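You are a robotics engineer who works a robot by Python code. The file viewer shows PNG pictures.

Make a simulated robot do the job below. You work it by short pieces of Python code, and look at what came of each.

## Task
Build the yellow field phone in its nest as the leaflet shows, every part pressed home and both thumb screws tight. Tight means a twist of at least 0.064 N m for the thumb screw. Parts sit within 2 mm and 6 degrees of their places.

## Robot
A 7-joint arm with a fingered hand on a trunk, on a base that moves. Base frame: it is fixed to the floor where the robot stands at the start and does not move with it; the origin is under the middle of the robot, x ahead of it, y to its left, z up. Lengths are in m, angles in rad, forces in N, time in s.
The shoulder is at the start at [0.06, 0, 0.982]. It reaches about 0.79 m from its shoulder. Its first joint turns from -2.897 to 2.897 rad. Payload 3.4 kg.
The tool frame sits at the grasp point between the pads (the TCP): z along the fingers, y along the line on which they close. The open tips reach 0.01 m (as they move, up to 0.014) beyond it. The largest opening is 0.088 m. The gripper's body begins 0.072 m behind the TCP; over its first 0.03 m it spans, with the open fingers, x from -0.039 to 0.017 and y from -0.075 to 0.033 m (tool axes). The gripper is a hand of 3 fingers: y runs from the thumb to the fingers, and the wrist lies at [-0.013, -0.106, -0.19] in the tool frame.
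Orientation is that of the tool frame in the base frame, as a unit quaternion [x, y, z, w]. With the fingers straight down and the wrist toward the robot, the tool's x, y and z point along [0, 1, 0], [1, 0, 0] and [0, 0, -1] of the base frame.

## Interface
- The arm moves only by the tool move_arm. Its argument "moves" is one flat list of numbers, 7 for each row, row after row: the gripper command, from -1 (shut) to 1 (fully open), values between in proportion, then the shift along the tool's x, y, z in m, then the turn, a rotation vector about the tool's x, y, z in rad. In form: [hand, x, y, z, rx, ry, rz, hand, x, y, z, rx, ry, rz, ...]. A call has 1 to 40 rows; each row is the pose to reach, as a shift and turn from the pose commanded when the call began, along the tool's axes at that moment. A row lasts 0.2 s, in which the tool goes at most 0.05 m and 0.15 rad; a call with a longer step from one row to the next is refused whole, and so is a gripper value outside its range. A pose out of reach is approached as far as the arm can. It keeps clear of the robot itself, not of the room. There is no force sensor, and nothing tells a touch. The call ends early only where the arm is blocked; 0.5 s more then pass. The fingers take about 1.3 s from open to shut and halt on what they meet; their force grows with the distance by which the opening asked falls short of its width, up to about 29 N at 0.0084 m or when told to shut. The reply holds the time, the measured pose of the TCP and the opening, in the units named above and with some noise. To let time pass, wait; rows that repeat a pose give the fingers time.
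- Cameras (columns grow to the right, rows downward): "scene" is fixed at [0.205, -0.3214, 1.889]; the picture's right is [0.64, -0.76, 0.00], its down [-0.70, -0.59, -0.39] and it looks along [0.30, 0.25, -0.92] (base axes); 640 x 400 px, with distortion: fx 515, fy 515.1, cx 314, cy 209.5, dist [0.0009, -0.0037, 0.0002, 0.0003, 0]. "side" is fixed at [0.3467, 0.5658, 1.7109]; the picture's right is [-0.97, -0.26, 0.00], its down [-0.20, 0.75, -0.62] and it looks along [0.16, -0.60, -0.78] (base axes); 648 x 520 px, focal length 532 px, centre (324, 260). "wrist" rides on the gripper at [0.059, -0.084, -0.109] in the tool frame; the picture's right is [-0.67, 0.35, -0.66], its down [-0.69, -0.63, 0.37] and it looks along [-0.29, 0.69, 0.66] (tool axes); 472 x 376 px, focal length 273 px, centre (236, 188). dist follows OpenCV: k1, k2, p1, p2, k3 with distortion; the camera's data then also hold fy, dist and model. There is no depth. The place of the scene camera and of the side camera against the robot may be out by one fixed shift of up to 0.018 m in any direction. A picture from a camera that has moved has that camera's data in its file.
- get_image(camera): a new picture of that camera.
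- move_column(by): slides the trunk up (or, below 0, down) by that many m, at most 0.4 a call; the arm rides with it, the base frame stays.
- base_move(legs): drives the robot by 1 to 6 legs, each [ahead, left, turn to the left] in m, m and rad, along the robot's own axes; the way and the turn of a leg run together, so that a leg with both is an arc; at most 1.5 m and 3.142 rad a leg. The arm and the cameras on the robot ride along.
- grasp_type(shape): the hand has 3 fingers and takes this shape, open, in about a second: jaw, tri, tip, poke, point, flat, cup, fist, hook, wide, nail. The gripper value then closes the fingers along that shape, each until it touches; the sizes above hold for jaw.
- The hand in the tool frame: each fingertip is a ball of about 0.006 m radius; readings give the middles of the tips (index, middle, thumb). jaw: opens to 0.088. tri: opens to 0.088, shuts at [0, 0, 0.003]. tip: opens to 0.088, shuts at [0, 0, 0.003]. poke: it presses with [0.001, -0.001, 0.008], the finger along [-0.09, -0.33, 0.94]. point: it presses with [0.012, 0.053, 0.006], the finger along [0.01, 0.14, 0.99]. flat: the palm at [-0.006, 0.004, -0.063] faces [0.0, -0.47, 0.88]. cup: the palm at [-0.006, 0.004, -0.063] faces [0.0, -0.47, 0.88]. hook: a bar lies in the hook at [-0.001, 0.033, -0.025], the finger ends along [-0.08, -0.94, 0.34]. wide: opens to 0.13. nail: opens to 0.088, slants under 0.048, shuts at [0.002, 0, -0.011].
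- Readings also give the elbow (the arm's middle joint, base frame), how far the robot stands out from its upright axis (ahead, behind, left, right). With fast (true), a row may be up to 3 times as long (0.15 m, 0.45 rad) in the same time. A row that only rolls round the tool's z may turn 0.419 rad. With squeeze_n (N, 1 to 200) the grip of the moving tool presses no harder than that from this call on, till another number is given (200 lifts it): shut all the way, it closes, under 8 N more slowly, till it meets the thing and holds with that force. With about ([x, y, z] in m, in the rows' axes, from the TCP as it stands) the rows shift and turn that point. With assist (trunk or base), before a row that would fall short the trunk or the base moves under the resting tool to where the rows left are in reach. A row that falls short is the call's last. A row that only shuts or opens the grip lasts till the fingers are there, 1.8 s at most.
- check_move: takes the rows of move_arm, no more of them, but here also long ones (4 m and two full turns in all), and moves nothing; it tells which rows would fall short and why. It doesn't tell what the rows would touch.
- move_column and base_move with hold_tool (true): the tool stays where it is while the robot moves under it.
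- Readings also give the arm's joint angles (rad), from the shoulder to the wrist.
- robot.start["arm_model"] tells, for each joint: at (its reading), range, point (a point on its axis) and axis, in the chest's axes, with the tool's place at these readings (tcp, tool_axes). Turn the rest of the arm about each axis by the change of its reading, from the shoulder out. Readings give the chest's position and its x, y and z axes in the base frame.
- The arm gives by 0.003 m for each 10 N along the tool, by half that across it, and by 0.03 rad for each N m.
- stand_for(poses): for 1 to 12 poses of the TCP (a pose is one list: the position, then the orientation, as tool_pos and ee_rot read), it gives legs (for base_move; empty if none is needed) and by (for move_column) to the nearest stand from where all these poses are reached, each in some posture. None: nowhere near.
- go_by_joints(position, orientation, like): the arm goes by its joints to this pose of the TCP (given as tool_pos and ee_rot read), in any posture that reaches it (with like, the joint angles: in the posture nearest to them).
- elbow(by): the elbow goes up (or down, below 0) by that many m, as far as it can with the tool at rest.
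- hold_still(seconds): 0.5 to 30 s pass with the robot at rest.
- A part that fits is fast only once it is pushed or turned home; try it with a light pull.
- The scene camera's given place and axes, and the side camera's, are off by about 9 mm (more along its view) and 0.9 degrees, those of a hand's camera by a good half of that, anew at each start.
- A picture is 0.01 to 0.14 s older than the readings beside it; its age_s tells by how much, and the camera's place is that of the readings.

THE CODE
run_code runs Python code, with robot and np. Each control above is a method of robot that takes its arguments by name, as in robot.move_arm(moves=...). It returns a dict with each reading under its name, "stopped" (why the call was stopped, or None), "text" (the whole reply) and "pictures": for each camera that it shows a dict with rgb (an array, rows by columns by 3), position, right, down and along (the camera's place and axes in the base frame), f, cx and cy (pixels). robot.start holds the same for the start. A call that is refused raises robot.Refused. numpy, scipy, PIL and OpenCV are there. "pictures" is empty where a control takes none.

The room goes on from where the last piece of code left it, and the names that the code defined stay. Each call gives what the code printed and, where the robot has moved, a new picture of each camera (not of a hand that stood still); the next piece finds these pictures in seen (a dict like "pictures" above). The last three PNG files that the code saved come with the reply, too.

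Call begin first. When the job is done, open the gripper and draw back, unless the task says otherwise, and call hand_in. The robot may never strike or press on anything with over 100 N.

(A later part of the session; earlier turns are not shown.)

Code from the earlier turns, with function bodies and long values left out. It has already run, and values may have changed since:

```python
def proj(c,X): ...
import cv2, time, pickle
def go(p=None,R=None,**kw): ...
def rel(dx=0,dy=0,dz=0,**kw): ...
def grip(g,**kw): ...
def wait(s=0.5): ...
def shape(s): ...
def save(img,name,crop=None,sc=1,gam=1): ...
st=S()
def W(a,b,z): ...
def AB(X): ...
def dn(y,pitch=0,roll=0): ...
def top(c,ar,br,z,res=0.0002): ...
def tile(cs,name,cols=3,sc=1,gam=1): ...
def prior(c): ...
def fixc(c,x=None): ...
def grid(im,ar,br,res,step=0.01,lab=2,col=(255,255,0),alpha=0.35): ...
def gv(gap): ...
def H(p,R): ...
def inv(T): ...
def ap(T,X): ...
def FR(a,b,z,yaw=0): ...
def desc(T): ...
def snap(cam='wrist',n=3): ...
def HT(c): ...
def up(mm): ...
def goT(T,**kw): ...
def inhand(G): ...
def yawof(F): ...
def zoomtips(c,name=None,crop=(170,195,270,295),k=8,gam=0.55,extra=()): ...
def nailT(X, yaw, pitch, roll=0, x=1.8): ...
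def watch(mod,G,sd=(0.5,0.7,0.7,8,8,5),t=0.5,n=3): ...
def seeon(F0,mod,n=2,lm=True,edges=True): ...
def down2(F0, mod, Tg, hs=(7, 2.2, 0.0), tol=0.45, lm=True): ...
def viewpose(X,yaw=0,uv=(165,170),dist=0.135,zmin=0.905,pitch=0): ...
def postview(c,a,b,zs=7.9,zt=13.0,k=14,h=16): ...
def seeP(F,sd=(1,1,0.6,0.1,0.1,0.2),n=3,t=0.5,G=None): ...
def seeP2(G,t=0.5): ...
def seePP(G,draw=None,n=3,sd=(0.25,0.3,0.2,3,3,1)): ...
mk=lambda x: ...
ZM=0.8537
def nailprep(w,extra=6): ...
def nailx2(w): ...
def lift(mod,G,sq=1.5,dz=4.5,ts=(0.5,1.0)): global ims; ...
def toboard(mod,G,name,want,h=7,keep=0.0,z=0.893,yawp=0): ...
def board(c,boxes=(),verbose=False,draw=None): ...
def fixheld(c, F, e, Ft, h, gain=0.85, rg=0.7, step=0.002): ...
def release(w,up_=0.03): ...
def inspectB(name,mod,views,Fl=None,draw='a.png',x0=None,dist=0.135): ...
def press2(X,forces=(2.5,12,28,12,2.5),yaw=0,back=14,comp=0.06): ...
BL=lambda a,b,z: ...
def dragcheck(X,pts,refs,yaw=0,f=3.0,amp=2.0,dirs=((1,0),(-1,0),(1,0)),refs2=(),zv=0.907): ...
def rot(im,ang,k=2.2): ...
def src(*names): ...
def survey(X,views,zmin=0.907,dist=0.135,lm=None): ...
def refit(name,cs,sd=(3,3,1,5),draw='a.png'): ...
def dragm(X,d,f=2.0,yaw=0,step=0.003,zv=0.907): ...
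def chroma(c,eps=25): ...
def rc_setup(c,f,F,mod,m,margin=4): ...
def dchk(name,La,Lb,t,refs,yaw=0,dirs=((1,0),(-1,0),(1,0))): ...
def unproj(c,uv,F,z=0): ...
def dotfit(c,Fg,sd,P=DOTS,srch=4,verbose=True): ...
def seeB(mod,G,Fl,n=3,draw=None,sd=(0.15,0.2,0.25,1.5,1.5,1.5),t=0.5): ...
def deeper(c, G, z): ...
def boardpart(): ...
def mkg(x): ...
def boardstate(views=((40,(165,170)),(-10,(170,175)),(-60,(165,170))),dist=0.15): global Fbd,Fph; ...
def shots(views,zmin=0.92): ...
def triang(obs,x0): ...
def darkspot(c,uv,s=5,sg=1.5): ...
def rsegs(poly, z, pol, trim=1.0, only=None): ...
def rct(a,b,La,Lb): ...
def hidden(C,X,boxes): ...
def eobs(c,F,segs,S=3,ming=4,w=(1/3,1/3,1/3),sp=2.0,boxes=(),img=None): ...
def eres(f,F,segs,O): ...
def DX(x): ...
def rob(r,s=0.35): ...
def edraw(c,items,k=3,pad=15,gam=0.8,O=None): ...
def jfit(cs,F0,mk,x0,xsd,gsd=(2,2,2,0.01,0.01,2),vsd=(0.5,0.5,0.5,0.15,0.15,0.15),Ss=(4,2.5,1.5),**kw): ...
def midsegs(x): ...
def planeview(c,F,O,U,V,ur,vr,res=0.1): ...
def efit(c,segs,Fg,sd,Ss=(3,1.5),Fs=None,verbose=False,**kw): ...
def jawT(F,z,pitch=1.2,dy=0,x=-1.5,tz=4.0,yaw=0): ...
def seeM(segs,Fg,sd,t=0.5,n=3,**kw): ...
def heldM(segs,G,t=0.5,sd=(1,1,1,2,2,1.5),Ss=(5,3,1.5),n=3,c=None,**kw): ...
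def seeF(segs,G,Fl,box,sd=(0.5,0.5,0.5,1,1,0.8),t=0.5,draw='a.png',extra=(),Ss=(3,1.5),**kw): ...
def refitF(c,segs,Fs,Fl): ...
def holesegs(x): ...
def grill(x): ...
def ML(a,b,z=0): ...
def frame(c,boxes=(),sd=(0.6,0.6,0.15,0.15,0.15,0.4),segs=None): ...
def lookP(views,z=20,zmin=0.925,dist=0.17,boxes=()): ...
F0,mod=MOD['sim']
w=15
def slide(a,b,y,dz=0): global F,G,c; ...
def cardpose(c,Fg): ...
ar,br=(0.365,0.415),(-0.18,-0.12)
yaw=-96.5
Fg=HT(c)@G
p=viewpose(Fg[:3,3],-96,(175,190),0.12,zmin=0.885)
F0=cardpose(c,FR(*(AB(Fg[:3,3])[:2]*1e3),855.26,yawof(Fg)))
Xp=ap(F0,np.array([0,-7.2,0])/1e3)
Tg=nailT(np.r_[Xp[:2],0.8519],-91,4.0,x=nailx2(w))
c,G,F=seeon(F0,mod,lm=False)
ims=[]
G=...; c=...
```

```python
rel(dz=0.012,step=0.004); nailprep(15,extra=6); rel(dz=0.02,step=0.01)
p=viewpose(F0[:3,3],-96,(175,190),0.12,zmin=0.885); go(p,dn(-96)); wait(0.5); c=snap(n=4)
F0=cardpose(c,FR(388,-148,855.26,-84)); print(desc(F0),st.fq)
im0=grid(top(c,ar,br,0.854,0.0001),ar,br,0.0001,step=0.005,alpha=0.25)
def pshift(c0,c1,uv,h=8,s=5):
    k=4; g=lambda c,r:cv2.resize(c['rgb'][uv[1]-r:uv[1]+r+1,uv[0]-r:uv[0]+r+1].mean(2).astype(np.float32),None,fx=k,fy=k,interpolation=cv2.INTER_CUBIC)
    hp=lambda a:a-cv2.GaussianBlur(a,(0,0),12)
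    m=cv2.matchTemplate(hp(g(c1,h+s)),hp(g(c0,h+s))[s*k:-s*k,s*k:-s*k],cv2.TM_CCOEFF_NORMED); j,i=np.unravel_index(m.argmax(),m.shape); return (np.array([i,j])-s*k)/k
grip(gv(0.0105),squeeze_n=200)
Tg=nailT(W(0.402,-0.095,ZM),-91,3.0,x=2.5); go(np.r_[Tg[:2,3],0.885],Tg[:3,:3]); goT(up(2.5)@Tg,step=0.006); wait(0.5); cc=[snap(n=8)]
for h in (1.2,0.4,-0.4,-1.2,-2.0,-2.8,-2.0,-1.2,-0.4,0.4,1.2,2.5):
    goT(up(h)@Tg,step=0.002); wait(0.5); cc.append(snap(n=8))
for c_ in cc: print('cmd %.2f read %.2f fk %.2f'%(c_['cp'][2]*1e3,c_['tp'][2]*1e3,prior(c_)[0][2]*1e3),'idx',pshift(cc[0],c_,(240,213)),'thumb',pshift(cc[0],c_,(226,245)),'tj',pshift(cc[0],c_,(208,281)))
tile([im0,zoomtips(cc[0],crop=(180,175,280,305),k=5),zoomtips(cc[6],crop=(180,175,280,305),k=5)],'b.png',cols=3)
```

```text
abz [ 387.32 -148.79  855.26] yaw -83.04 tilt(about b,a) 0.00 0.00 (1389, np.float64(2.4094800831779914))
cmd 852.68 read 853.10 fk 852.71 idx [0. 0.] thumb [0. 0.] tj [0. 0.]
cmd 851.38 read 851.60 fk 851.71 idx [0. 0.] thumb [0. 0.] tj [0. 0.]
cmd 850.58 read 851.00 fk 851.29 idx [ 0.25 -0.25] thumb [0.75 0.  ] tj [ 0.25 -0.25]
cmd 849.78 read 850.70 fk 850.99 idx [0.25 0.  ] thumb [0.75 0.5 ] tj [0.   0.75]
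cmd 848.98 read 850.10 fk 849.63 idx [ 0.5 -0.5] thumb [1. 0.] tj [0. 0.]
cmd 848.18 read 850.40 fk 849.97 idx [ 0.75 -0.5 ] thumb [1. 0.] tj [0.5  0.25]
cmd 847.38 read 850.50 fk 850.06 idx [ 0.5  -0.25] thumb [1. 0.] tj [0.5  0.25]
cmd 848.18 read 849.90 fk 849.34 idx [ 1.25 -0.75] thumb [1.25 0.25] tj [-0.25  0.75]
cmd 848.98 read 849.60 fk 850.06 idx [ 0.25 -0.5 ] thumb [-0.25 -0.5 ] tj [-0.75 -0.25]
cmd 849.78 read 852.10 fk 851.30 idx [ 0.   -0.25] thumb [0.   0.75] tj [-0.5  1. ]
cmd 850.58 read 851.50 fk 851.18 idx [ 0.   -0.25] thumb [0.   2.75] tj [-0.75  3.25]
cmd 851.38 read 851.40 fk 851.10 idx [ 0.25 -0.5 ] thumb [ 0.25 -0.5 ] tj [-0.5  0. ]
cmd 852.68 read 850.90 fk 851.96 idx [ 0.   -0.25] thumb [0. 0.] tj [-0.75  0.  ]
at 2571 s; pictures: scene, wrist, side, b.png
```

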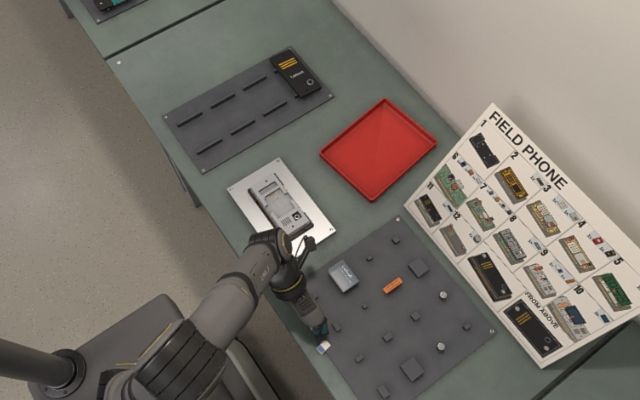

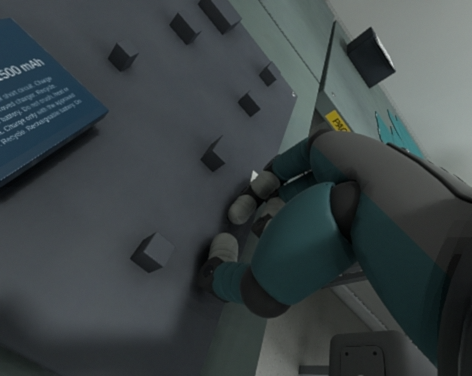

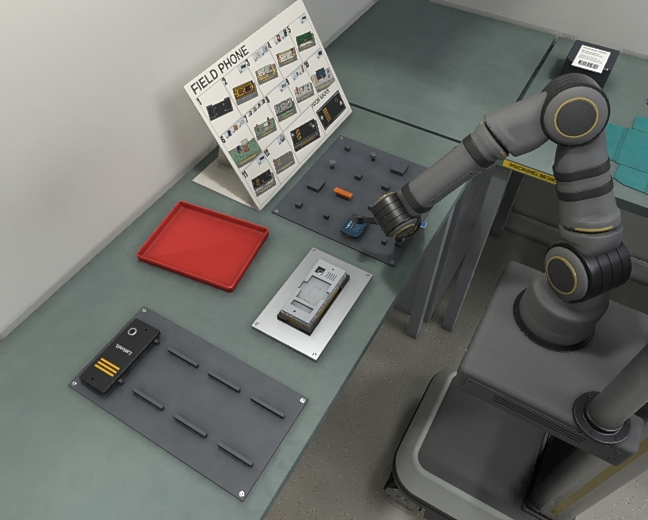

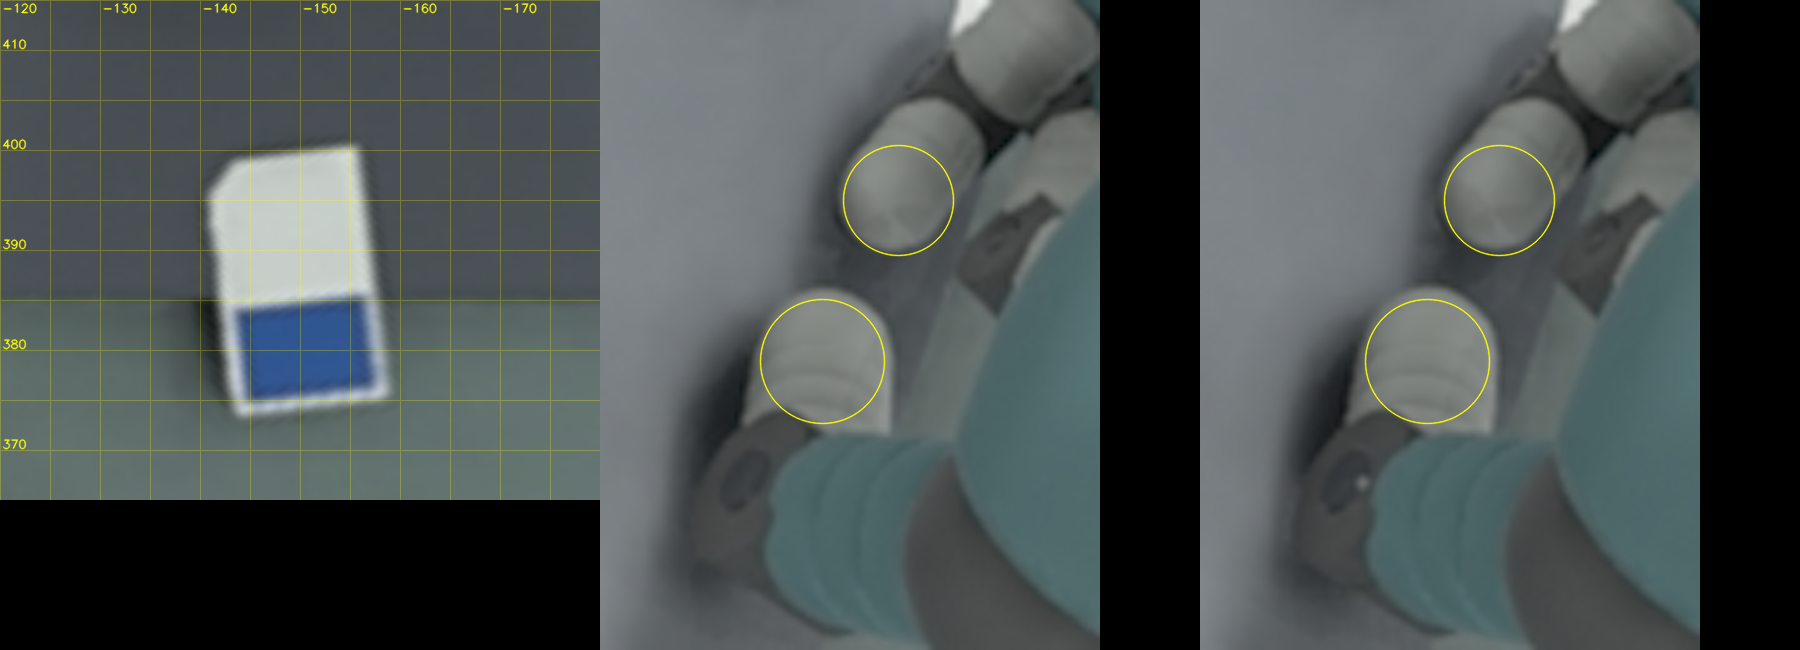

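```python
rel(dz=0.012,step=0.004); go(np.r_[st.p[:2],0.93]); go(W(0.47,0.04,0.935),dn(-60))
sh_={}
for s_,g_ in (('wide',1),('jaw',1),('nail',1),('nail',0.2),('flat',1)):
    if st.last['shape']!=s_: shape(s_)
    grip(g_,squeeze_n=200); wait(0.5); sh_[(s_,g_)]=snap(n=8)
def zt(c,i,r=38,k=6):
    uv=proj(fixc(c),ap(HT(c),c['tips']))[i,:2].astype(int); u0,v0=np.clip(uv-r,0,[472-2*r,376-2*r]); return zoomtips(c,crop=(u0,v0,u0+2*r,v0+2*r),k=k,gam=0.55)
tile([zt(c_,i) for i in (2,0) for c_ in list(sh_.values())[:4]],'b.png',cols=4)
for k_,c_ in sh_.items(): print(k_,(c_['tips']*1e3).round(1).tolist())
```

```text
('wide', 1) [[5.2, 70.3, -13.1], [-9.3, 71.3, -10.0], [-0.3, -71.2, -13.0]]
('jaw', 1) [[5.0, 50.1, 2.0], [-8.9, 49.7, 2.9], [-0.4, -49.8, 1.2]]
('nail', 1) [[-0.8, 48.1, 2.1], [-6.4, -4.3, -39.3], [-0.4, -49.8, 1.2]]
('nail', 0.2) [[-0.3, 32.1, -7.3], [-6.9, -2.8, -39.4], [0.0, -32.7, -8.4]]
('flat', 1) [[9.5, 79.2, -20.1], [-9.1, 88.5, -16.8], [35.0, 47.2, -39.9]]
at 2584 s; pictures: scene, wrist, side, b.png
```

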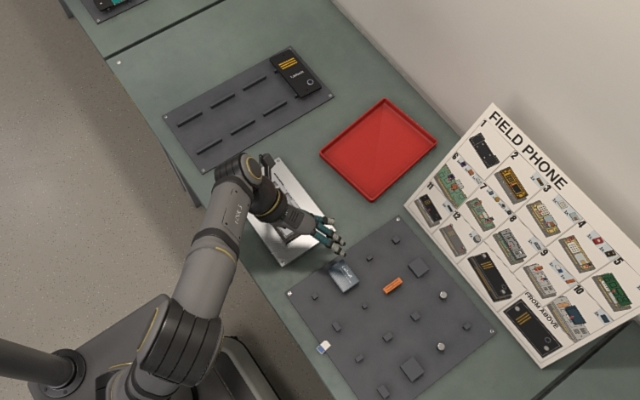

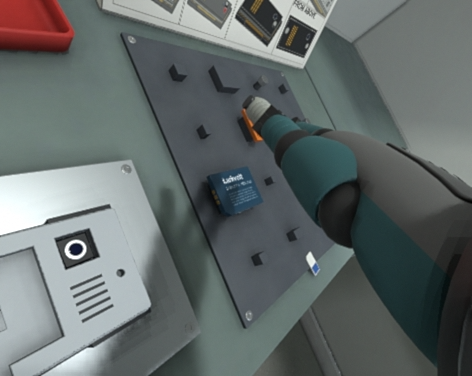

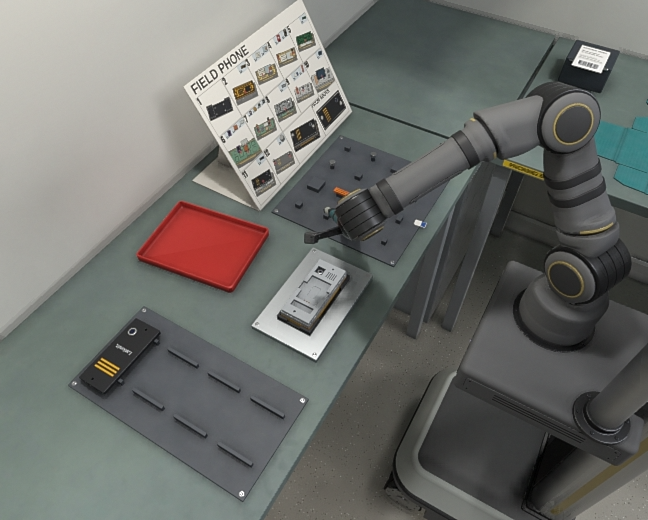

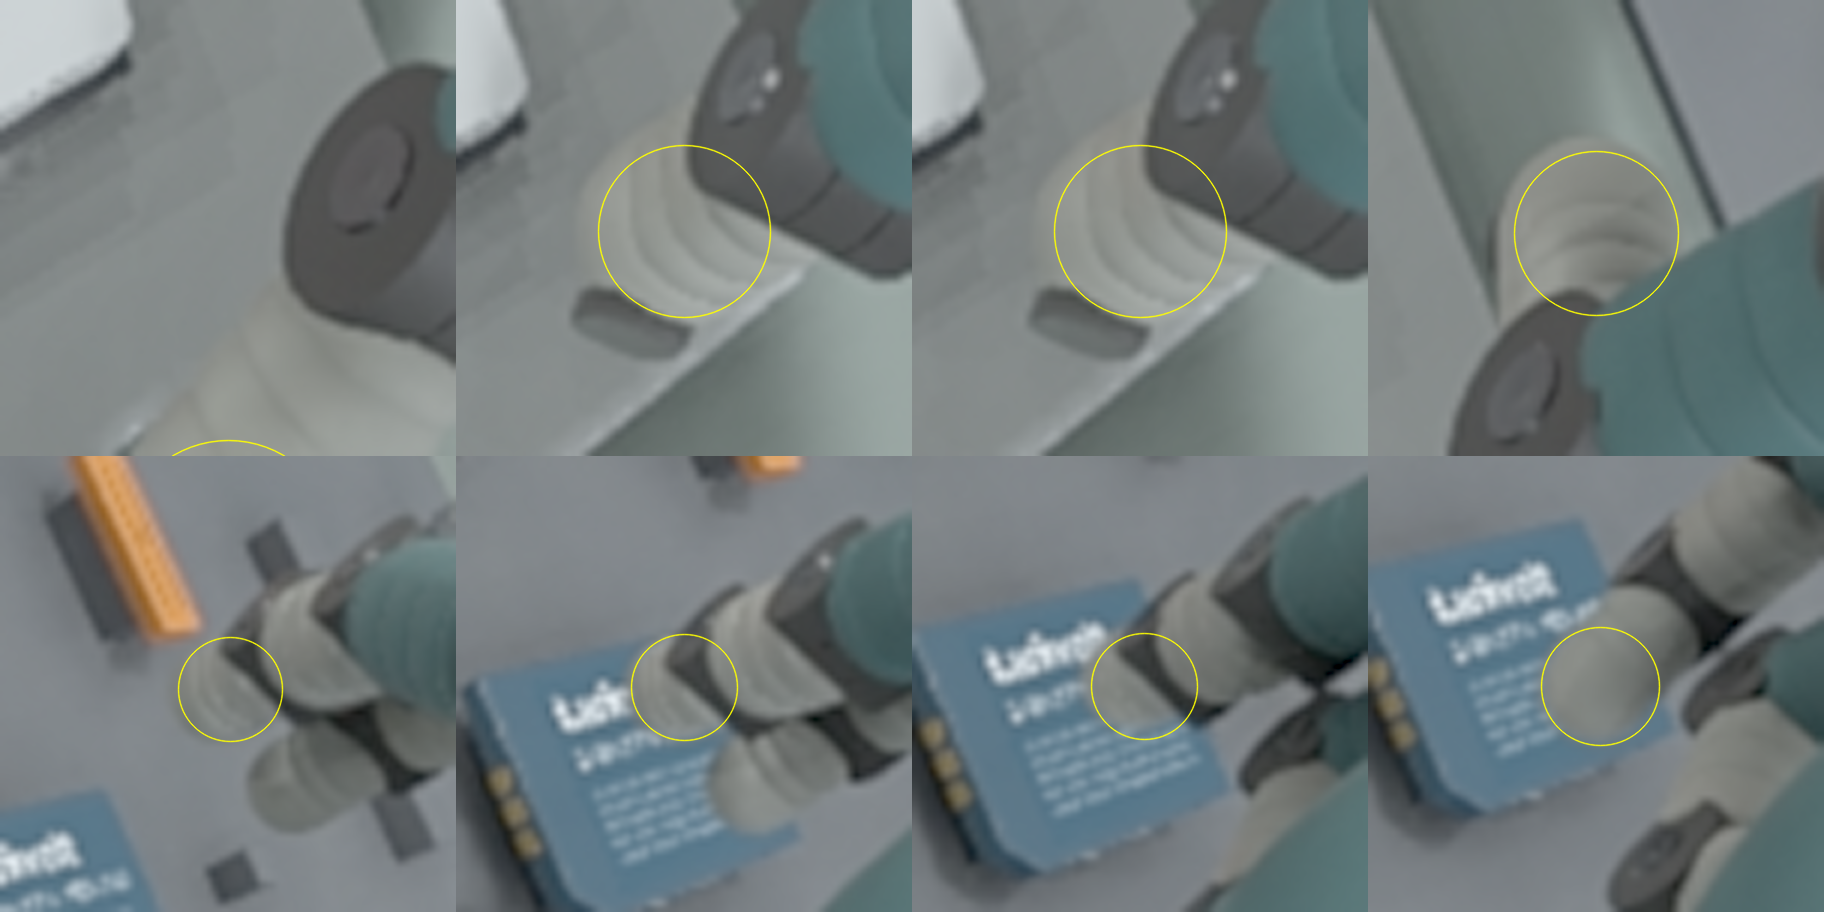

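```python
shape('nail'); nailprep(15,extra=6)
cs=shots([(W(0.42,-0.30,0.854),-97,(165,170),0.14),(W(0.42,-0.30,0.854),-30,(165,170),0.14),(W(0.42,-0.30,0.854),35,(165,170),0.14)],zmin=0.90)
ar,br=(0.375,0.465),(-0.35,-0.25)
tile([grid(top(c_,ar,br,0.8538,0.0002),ar,br,0.0002,alpha=0.25) for c_ in cs],'b.png',cols=3)
```

```text
at 2597 s; pictures: scene, wrist, side, b.png
```

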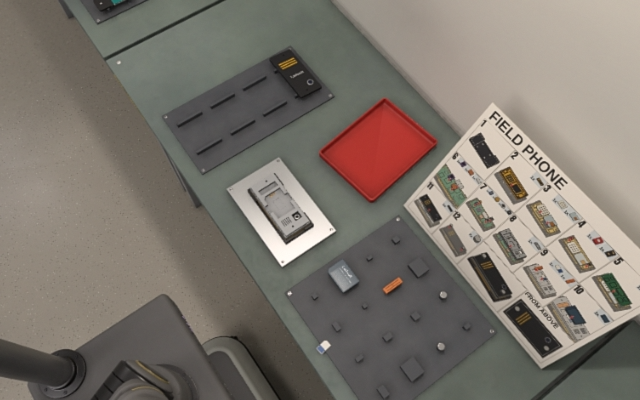

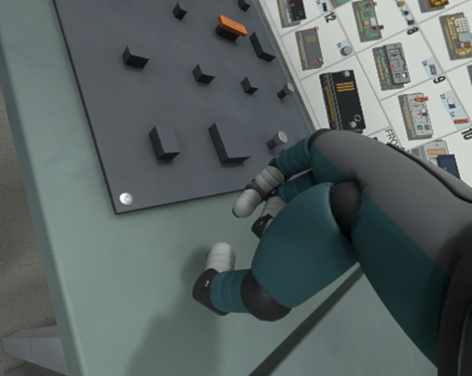

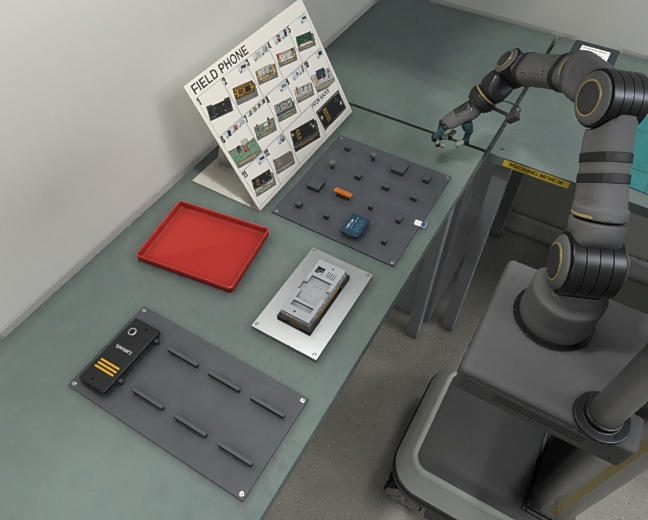

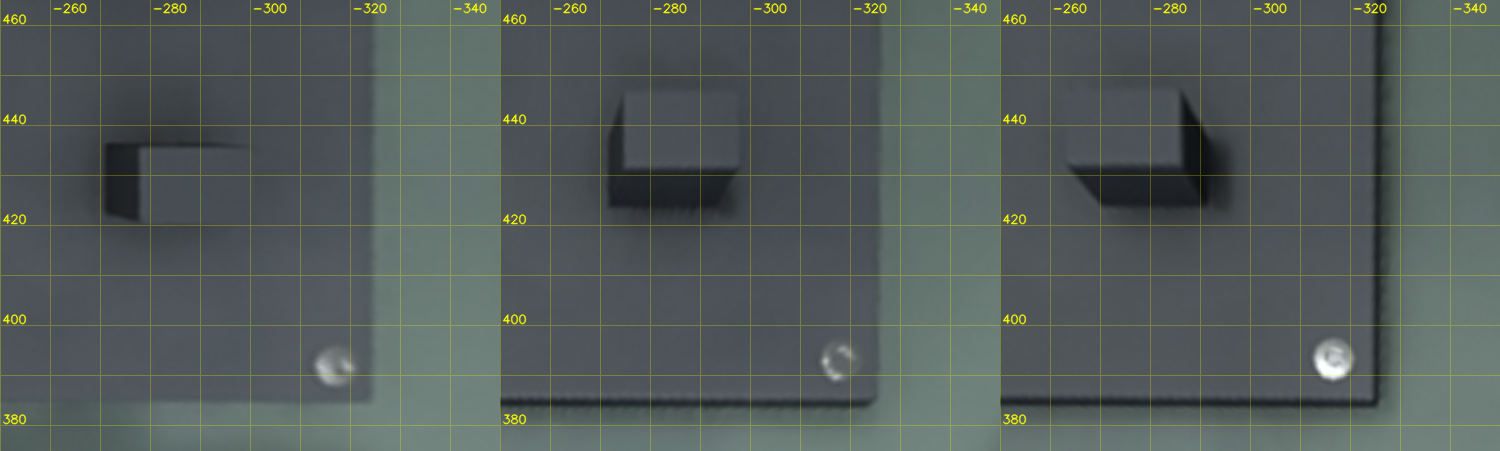

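```python
go(np.r_[st.p[:2],0.91]); go(W(0.42,-0.2,0.91),dn(-60))
XO=5.0
Tg=nailT(np.r_[F0[:2,3],ZM],-90,3.0,x=nailx2(w)-XO)
go(np.r_[Tg[:2,3],0.89],Tg[:3,:3])
c,G,F=down2(F0,mod,Tg,hs=(7,2.0,-0.3),lm=False)
grip(-1,squeeze_n=1.2); ims=[]; c,G=watch(mod,G,sd=(0.5,1,0.3,1,1,6)); z0=st.p[2]
def slide(a,b,y,dz=0,pitch=3.0):
    global G,c,F
    T=nailT(W(a/1e3,b/1e3,ZM),y,pitch,x=nailx2(w)-XO); go(np.r_[T[:2,3],z0+dz/1e3],T[:3,:3],step=0.004,rstep=0.05)
    wait(0.5); c=snap(n=3); Fg=HT(c)@G; F=cardpose(c,FR(*(AB(Fg[:3,3])[:2]*1e3),855.26,yawof(Fg)))
    G=inv(HT(c))@F; print(desc(F)[:40],inhand(G),st.last['finger_gap'],'read z %.1f'%(prior(c)[0][2]*1e3),np.round(st.fq,1)); ims.append(zoomtips(c,crop=(185,175,275,275),k=4,gam=0.55,extra=[(F,mod)]))
for a_,b_ in ((403,-155),(403,-190),(403,-235),(404,-280)):
    slide(a_,b_,-90)
    if st.last['finger_gap']<0.008: print('lost'); break
tile(ims,'c.png',cols=5)
```

```text
cmdz 857.2 z-cmd -0.3 read-cmd -0.3 in hand xyz [-3.1  -0.17  1.65] tilt about y 0.1 about x 3.3 [[1.7, 17.3, -10.8], [1.2, -16.7, -12.3]] [907.    3.3]
  cmdz 852.2 z-cmd -0.1 read-cmd 0.0 in hand xyz [-1.98 -0.14 -3.19] tilt about y 0.1 about x 3.3 [[1.7, 17.3, -10.8], [1.2, -16.7, -12.3]] [1030.     3.8]
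  cmdz 849.9 z-cmd 0.3 read-cmd 0.7 in hand xyz [-1.59 -0.53 -5.15] tilt about y 0.1 about x 3.1 [[1.7, 17.3, -10.8], [1.2, -16.7, -12.3]] [1057.     3.6]
  err tool xy [-0.97  0.13]
  t 2610.3 in hand xyz [-1.51 -1.41 -5.01] tilt about y 2.0 about x 5.4 gap 0.0105 [[2.8, 10.5, -11.4], [2.8, -13.1, -11.7]] [786.    3.5]
abz [ 403.66 -154.07  855.26] yaw -81.74 in hand xyz [-2.25 -0.97 -5.22] tilt about y 0.1 about x 3.2 0.0097 read z 850.1 [699.    3.9]
abz [ 403.91 -189.34  855.26] yaw -81.33 in hand xyz [-2.54 -0.74 -4.65] tilt about y 0.1 about x 3.3 0.0097 read z 850.7 [831.    3.9]
abz [ 404.05 -234.7   855.26] yaw -81.51 in hand xyz [-2.4  -1.06 -5.07] tilt about y 0.1 about x 3.3 0.0097 read z 850.3 [839.    3.9]
abz [ 404.29 -279.23  855.26] yaw -82.53 in hand xyz [-2.51 -1.24 -5.07] tilt about y 0.1 about x 3.3 0.0097 read z 850.3 [831.    3.6]
at 2622 s; pictures: scene, wrist, side
```

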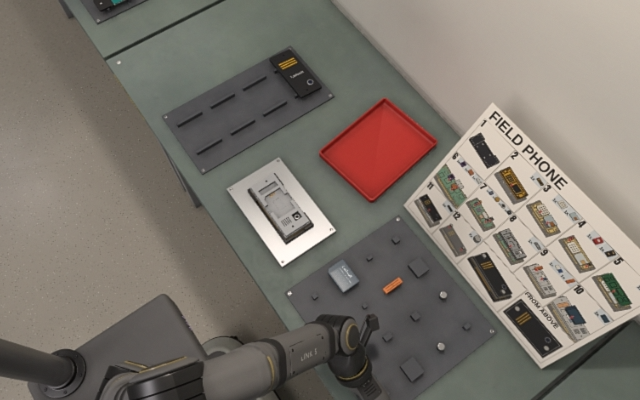

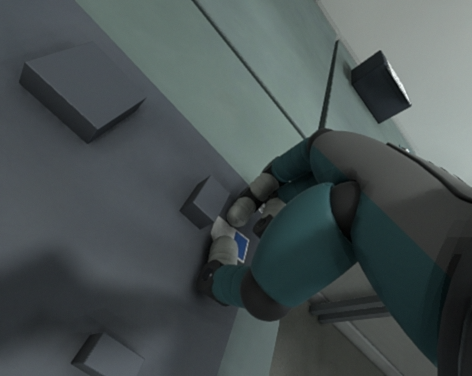

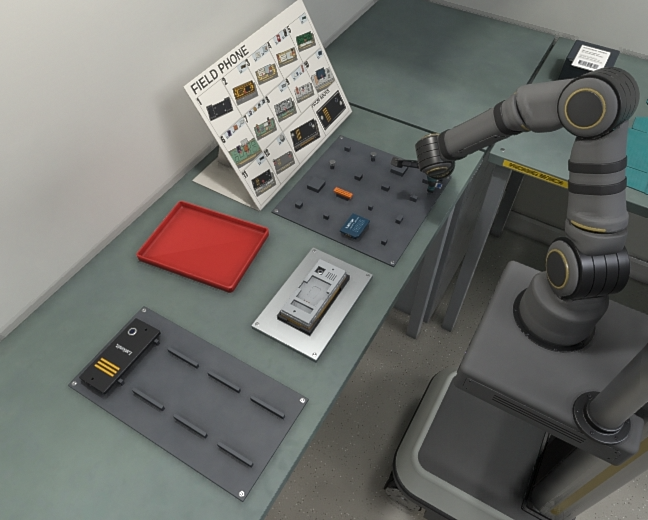

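```python
ims=[]; slide(405,-302,-90); F0=F
grip(gv(0.020),squeeze_n=200); rel(dz=0.003,step=0.002); XO=0.0
Tg=nailT(np.r_[F0[:2,3],ZM],-90,3.0,x=nailx2(w)); goT(up(3)@Tg,step=0.003)
c,G,F=down2(F0,mod,Tg,hs=(2.0,-0.3),lm=False)
grip(-1,squeeze_n=1.2); c,G=watch(mod,G,sd=(0.5,1,0.3,1,1,6)); z0=st.p[2]
for a_,b_ in ((410.5,-308),(410.5,-320.5)):
    slide(a_,b_,-91)
    if st.last['finger_gap']<0.008: print('lost'); break
F0=F
grip(gv(0.020),squeeze_n=200); rel(dz=0.006,step=0.003); rel(dz=0.028,step=0.012)
p=viewpose(F0[:3,3],-96,(175,190),0.12,zmin=0.885); go(p,dn(-96)); wait(0.5); c=snap(n=4); F0=cardpose(c,F0); print(desc(F0))
ar,br=(0.385,0.435),(-0.345,-0.285)
save(grid(top(c,ar,br,0.854,0.0001),ar,br,0.0001,step=0.005,alpha=0.25),'b.png')
```

```text
abz [ 406.02 -302.18  855.26] yaw -80.24 in hand xyz [-2.45 -0.99 -4.57] tilt about y 0.1 about x 3.2 0.0097 read z 850.7 [856.    4.2]
  cmdz 852.2 z-cmd -0.4 read-cmd -0.7 in hand xyz [ 1.79 -1.2  -3.58] tilt about y 0.1 about x 3.3 [[2.1, 16.0, -11.3], [2.2, -16.7, -11.1]] [1208.     4.1]
  cmdz 849.9 z-cmd 0.1 read-cmd 0.5 in hand xyz [ 2.5  -1.23 -5.35] tilt about y 0.2 about x 3.3 [[2.1, 16.0, -11.3], [2.2, -17.3, -12.1]] [1283.     4.1]
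  err tool xy [-0.06  0.85]
  t 2630.8 in hand xyz [ 1.96 -1.67 -5.36] tilt about y 0.6 about x 5.4 gap 0.0102 [[2.8, 8.1, -11.6], [1.6, -13.4, -11.9]] [957.    4.3]
abz [ 410.44 -306.12  855.26] yaw -88.19 in hand xyz [ 2.41 -2.35 -5.47] tilt about y 0.1 about x 3.2 0.0092 read z 849.9 [946.    4.3]
abz [ 411.07 -318.76  855.26] yaw -90.03 in hand xyz [ 2.13 -1.98 -4.75] tilt about y 0.0 about x 3.1 0.0093 read z 850.6 [971.    4.3]
abz [ 411.69 -319.89  855.26] yaw -91.92 tilt(about b,a) 0.00 0.00
at 2639 s; pictures: scene, wrist, side, b.png
```

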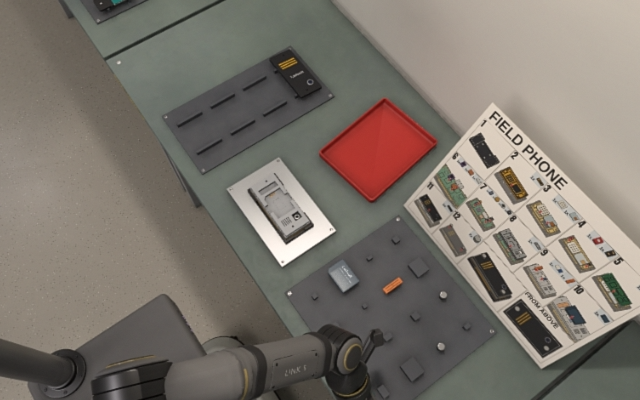

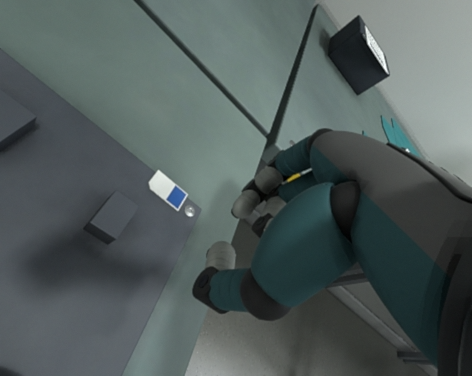

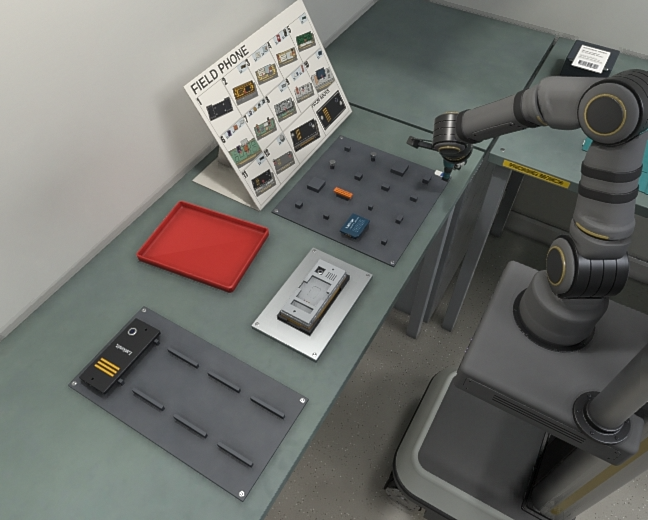

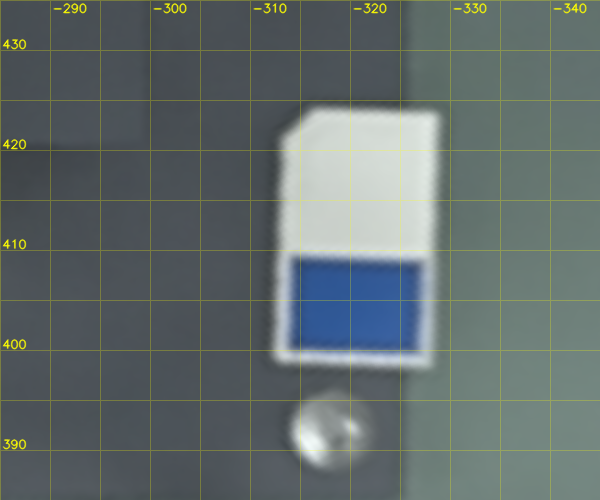

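```python
def nailT2(X,yaw,pitch,x,y):
    R=dn(yaw,pitch); return H(np.array(X)-R@np.array([x,y,-3.55])/1e3,R)
nailprep(15,extra=5)
Tg=nailT2(np.r_[F0[:2,3],0.8530],-92,8.0,nailx2(w),-1.2)
go(np.r_[Tg[:2,3],0.885],Tg[:3,:3])
c,G,F=down2(F0,mod,Tg,hs=(8,3.0,1.0,0),lm=False)
grip(-1,squeeze_n=1.2); ims=[]; c,G=watch(mod,G,sd=(0.5,1,0.4,6,6,6))
rel(dz=0.003,step=0.001)
for t in (0.5,1.0): c,G=watch(mod,G,t=t,sd=(0.4,0.5,0.6,8,8,5))
tile(ims,'b.png',cols=3)
```

```text
cmdz 857.7 z-cmd -0.4 read-cmd -0.5 in hand xyz [ 0.88 -2.5   1.68] tilt about y 0.1 about x 7.9 [[1.9, 15.8, -10.7], [2.3, -16.9, -11.0]] [945.    3.3]
  cmdz 852.7 z-cmd -0.4 read-cmd -0.6 in hand xyz [ 2.92 -1.47 -3.24] tilt about y 0.1 about x 7.9 [[1.9, 15.8, -10.7], [1.6, -16.5, -11.5]] [1190.     3.7]
  cmdz 850.7 z-cmd 0.6 read-cmd 1.5 in hand xyz [ 3.11 -1.16 -4.19] tilt about y 0.2 about x 7.9 [[1.9, 15.8, -10.7], [1.1, -16.7, -12.7]] [1237.     3.5]
  cmdz 849.7 z-cmd 1.0 read-cmd 2.1 in hand xyz [ 2.86 -2.37 -5.04] tilt about y 0.1 about x 7.9 [[1.9, 15.8, -10.7], [1.1, -16.5, -11.4]] [1191.     3.7]
  err tool xy [-0.41  1.35]
  t 2647.3 in hand xyz [ 3.04 -1.38 -5.51] tilt about y -0.2 about x 6.6 gap 0.0 [[3.1, 2.6, -9.7], [1.8, -6.2, -11.9]] [593.   3.]
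  t 2648.7 in hand xyz [ 2.91 -1.46 -5.49] tilt about y -3.4 about x 10.7 gap 0.0 [[3.1, 2.6, -9.7], [1.8, -7.1, -11.0]] [569.   3.]
  t 2649.7 in hand xyz [ 2.93 -1.54 -5.45] tilt about y -3.4 about x 9.9 gap 0.0 [[3.1, 2.6, -9.7], [1.8, -7.1, -11.0]] [574.    3.1]
at 2650 s; pictures: scene, wrist, side, b.png
```

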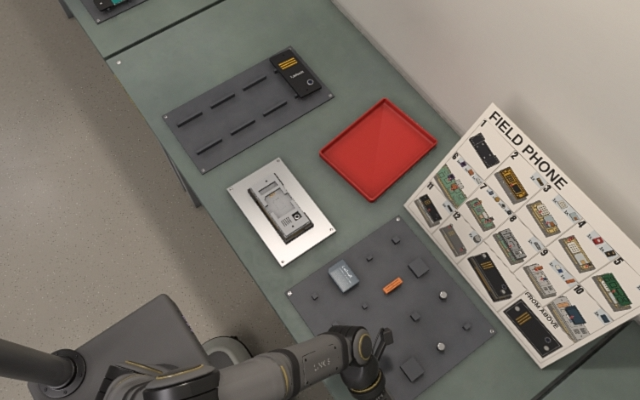

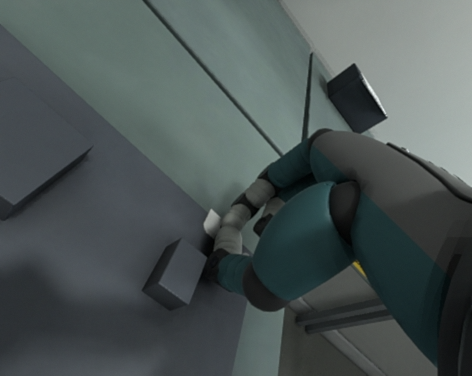

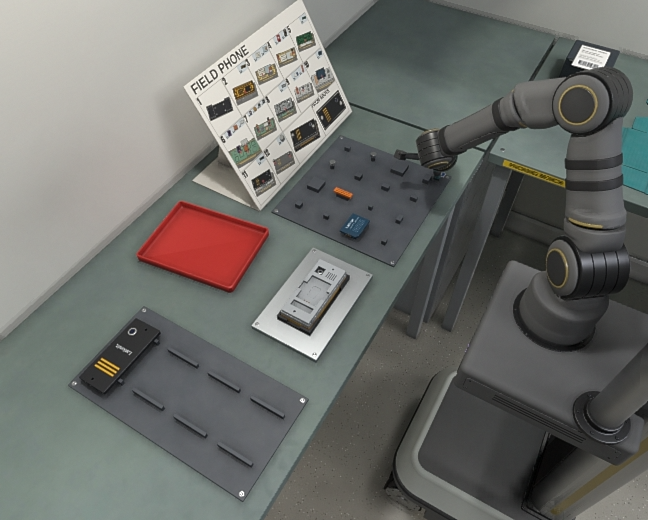

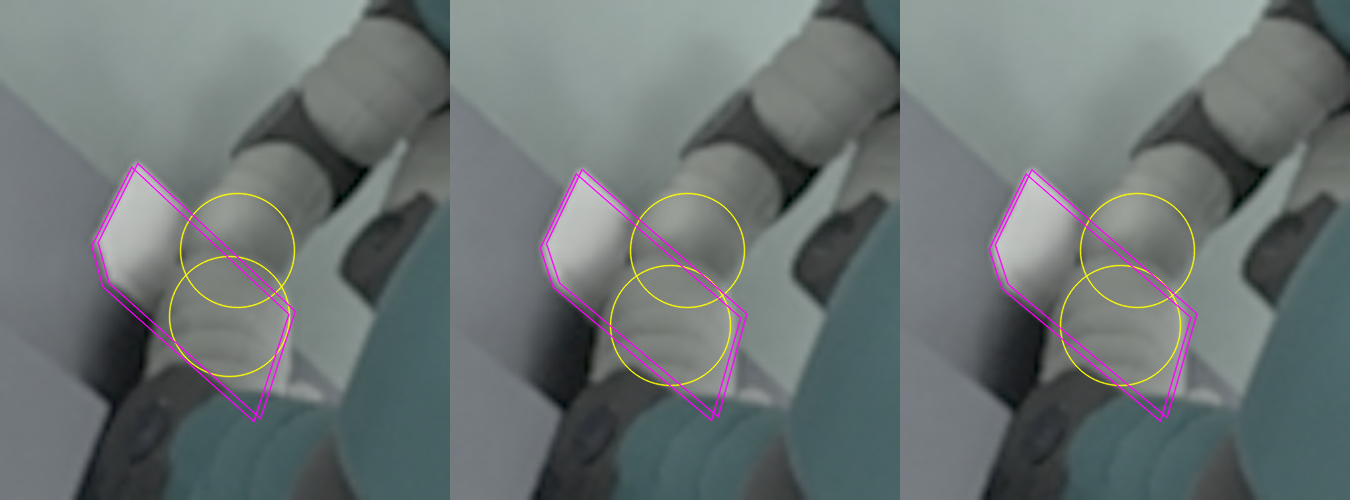

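```python
print(dn(0,8)[:,1])
rel(dz=0.008,step=0.004); nailprep(15,extra=5); wait(0.5); c=snap(n=3); F0=cardpose(c,F0); print(desc(F0))
Tg=nailT2(np.r_[F0[:2,3],0.8530],-93,-2.5,nailx2(w),-1.2)
goT(up(10)@Tg,step=0.004,rstep=0.05)
c,G,F=down2(F0,mod,Tg,hs=(8,3.0,1.0,0),lm=False)
tile([grid(top(c,ar,br,0.854,0.0001),ar,br,0.0001,step=0.005,alpha=0.25),zoomtips(c,crop=(170,175,290,295),k=5,extra=[(F,mod)])],'b.png',cols=2)
```

```text
[ 0.9556 -0.2596  0.1392]
abz [ 412.43 -321.15  855.26] yaw -91.72 tilt(about b,a) 0.00 0.00
  cmdz 857.4 z-cmd -0.3 read-cmd -0.3 in hand xyz [ 1.81 -2.97  1.99] tilt about y 0.1 about x -2.3 [[2.1, 16.2, -10.3], [1.9, -17.1, -10.9]] [1129.     3.7]
  cmdz 852.4 z-cmd -0.2 read-cmd -0.3 in hand xyz [ 2.12 -1.31 -3.06] tilt about y 0.1 about x -2.2 [[2.1, 16.2, -10.3], [1.9, -17.1, -10.9]] [1316.     3.7]
  cmdz 850.4 z-cmd -0.5 read-cmd -0.8 in hand xyz [ 2.5  -1.38 -5.3 ] tilt about y 0.1 about x -2.2 [[2.1, 16.2, -10.3], [1.9, -17.1, -10.9]] [1364.     3.8]
  cmdz 849.4 z-cmd -0.2 read-cmd -0.2 in hand xyz [ 2.81 -1.23 -6.01] tilt about y 0.1 about x -2.3 [[2.1, 16.2, -10.3], [1.8, -17.3, -12.4]] [1381.     3.9]
  err tool xy [-0.37 -0.05]
at 2658 s; pictures: scene, wrist, side, b.png
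```

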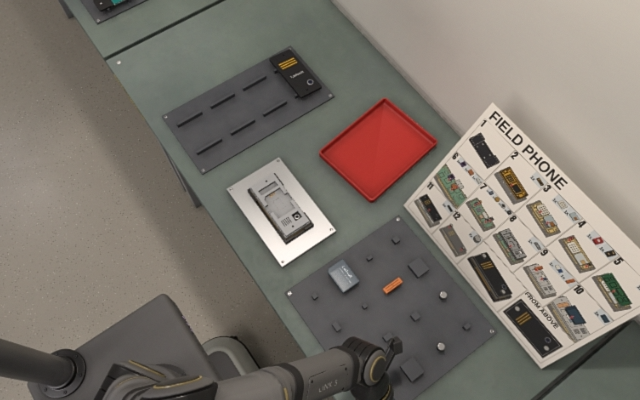

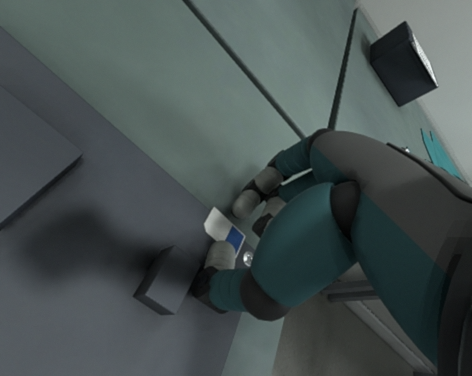

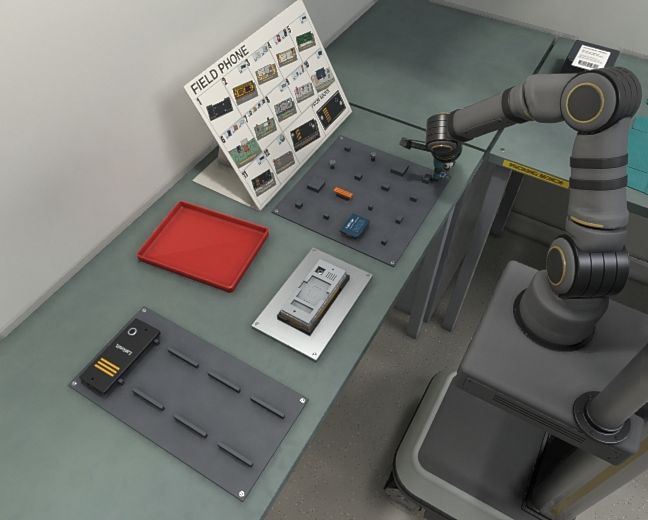

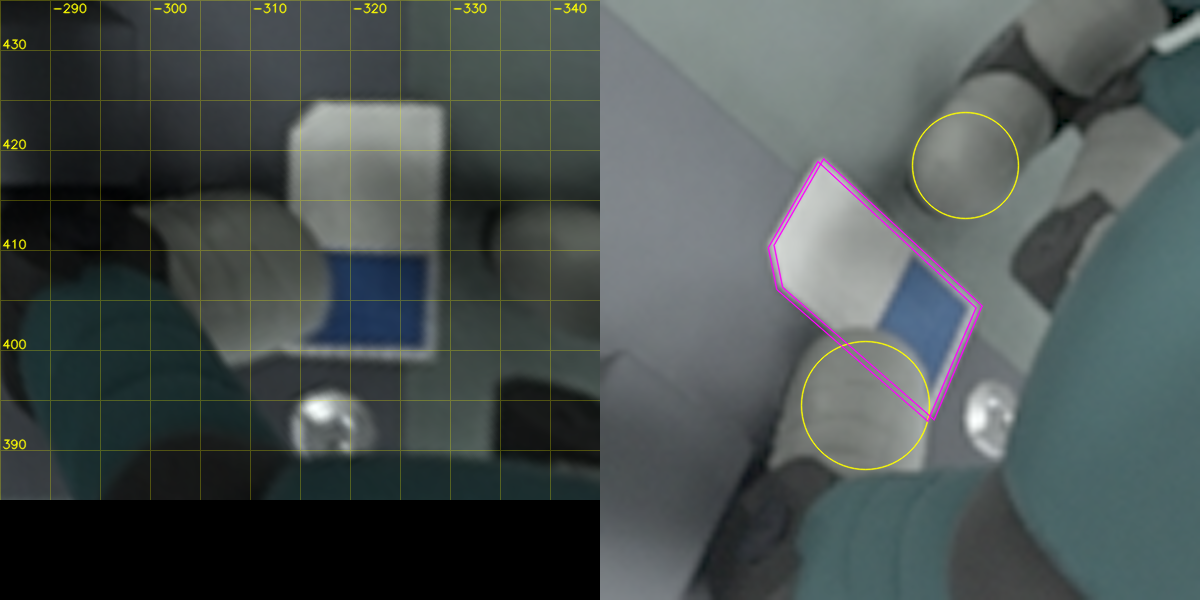

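```python
grip(-1,squeeze_n=1.2); ims=[]; c,G=watch(mod,G,sd=(0.5,1,0.4,6,6,6))
if st.last['finger_gap']>0.006:
    rel(dz=0.003,step=0.001)
    for t in (0.5,1.0): c,G=watch(mod,G,t=t,sd=(0.4,0.5,0.6,8,8,5))
tile(ims,'b.png',cols=3)
```

```text
t 2659.4 in hand xyz [ 2.88 -2.47 -5.78] tilt about y 2.9 about x -0.5 gap 0.0148 [[2.4, 11.2, -11.4], [2.2, -14.9, -12.0]] [1152.     4.2]
  t 2663.1 in hand xyz [ 2.98 -3.22 -5.53] tilt about y 1.5 about x 0.2 gap 0.0148 [[2.4, 11.2, -11.4], [2.2, -14.9, -12.0]] [1137.     4.2]
  t 2666.1 in hand xyz [ 3.12 -3.53 -5.9 ] tilt about y 1.5 about x 0.4 gap 0.0148 [[2.4, 11.2, -11.4], [2.2, -14.9, -12.0]] [1144.     4.2]
at 2666 s; pictures: scene, wrist, side, b.png
```

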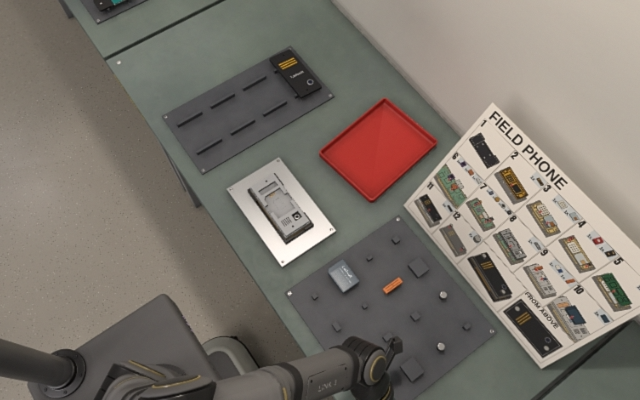

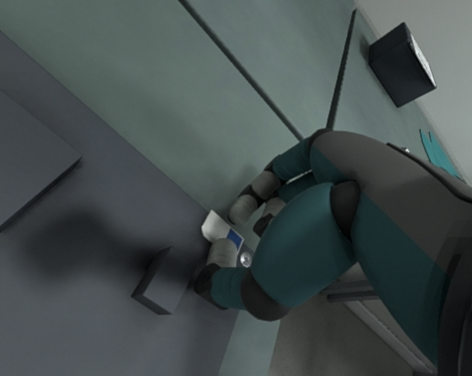

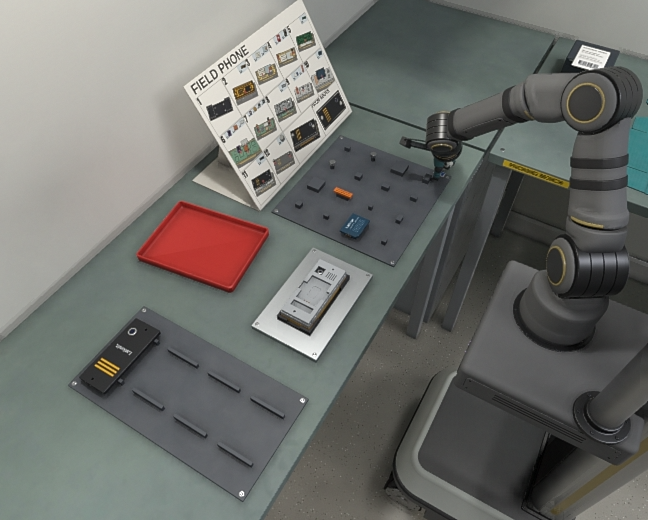

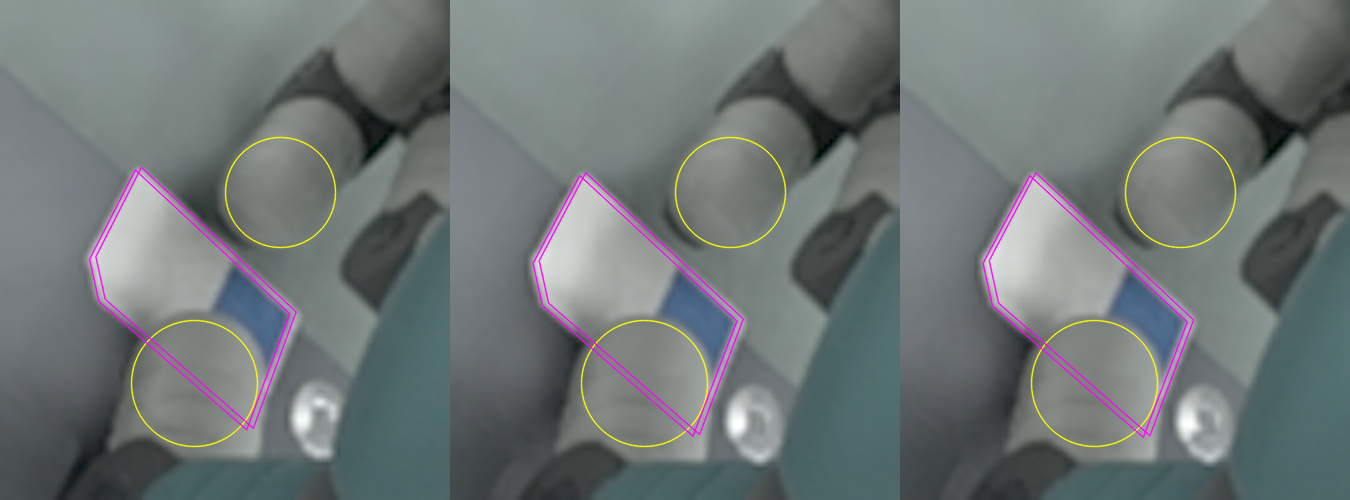

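```python
nailprep(15,extra=5); wait(0.5); c=snap(n=3); F0=cardpose(c,F0); print(desc(F0))
Tg=nailT2(np.r_[F0[:2,3],0.8532],-93,-2.0,nailx2(w),-1.2)
c,G,F=down2(F0,mod,Tg,hs=(3.0,1.0,0),lm=False)
grip(-1,squeeze_n=1.6); ims=[]
for t in (0.5,1.0): c,G=watch(mod,G,t=t,sd=(0.5,1,0.4,6,6,6))
tile(ims+[grid(top(c,ar,br,0.854,0.0001),ar,br,0.0001,step=0.005,alpha=0.25)],'b.png',cols=3)
```

```text
abz [ 411.4  -316.26  855.26] yaw -90.39 tilt(about b,a) 0.00 0.00
  cmdz 852.6 z-cmd -0.7 read-cmd -1.3 in hand xyz [ 3.38 -0.91 -3.38] tilt about y 0.1 about x -2.2 [[1.8, 15.8, -10.2], [2.4, -17.1, -11.3]] [1377.     3.8]
  cmdz 850.6 z-cmd -0.1 read-cmd -0.1 in hand xyz [ 2.62 -0.79 -4.78] tilt about y 0.1 about x -2.2 [[1.8, 15.8, -10.2], [2.4, -17.1, -11.3]] [1355.     3.8]
  cmdz 849.6 z-cmd 0.1 read-cmd 0.3 in hand xyz [ 1.97 -0.54 -5.55] tilt about y 0.0 about x -2.3 [[1.8, 15.8, -10.2], [1.5, -15.9, -12.3]] [1278.     3.9]
  err tool xy [ 0.48 -0.75]
  t 2674.6 in hand xyz [ 2.3  -1.02 -5.94] tilt about y 1.3 about x -1.7 gap 0.011 [[1.3, 11.1, -9.9], [2.0, -13.0, -12.5]] [1006.     4.1]
  t 2675.6 in hand xyz [ 2.59 -1.57 -6.35] tilt about y 2.5 about x -0.3 gap 0.011 [[1.3, 11.1, -9.9], [2.0, -13.0, -12.5]] [986.    4.2]
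at 2676 s; pictures: scene, wrist, side, b.png
```

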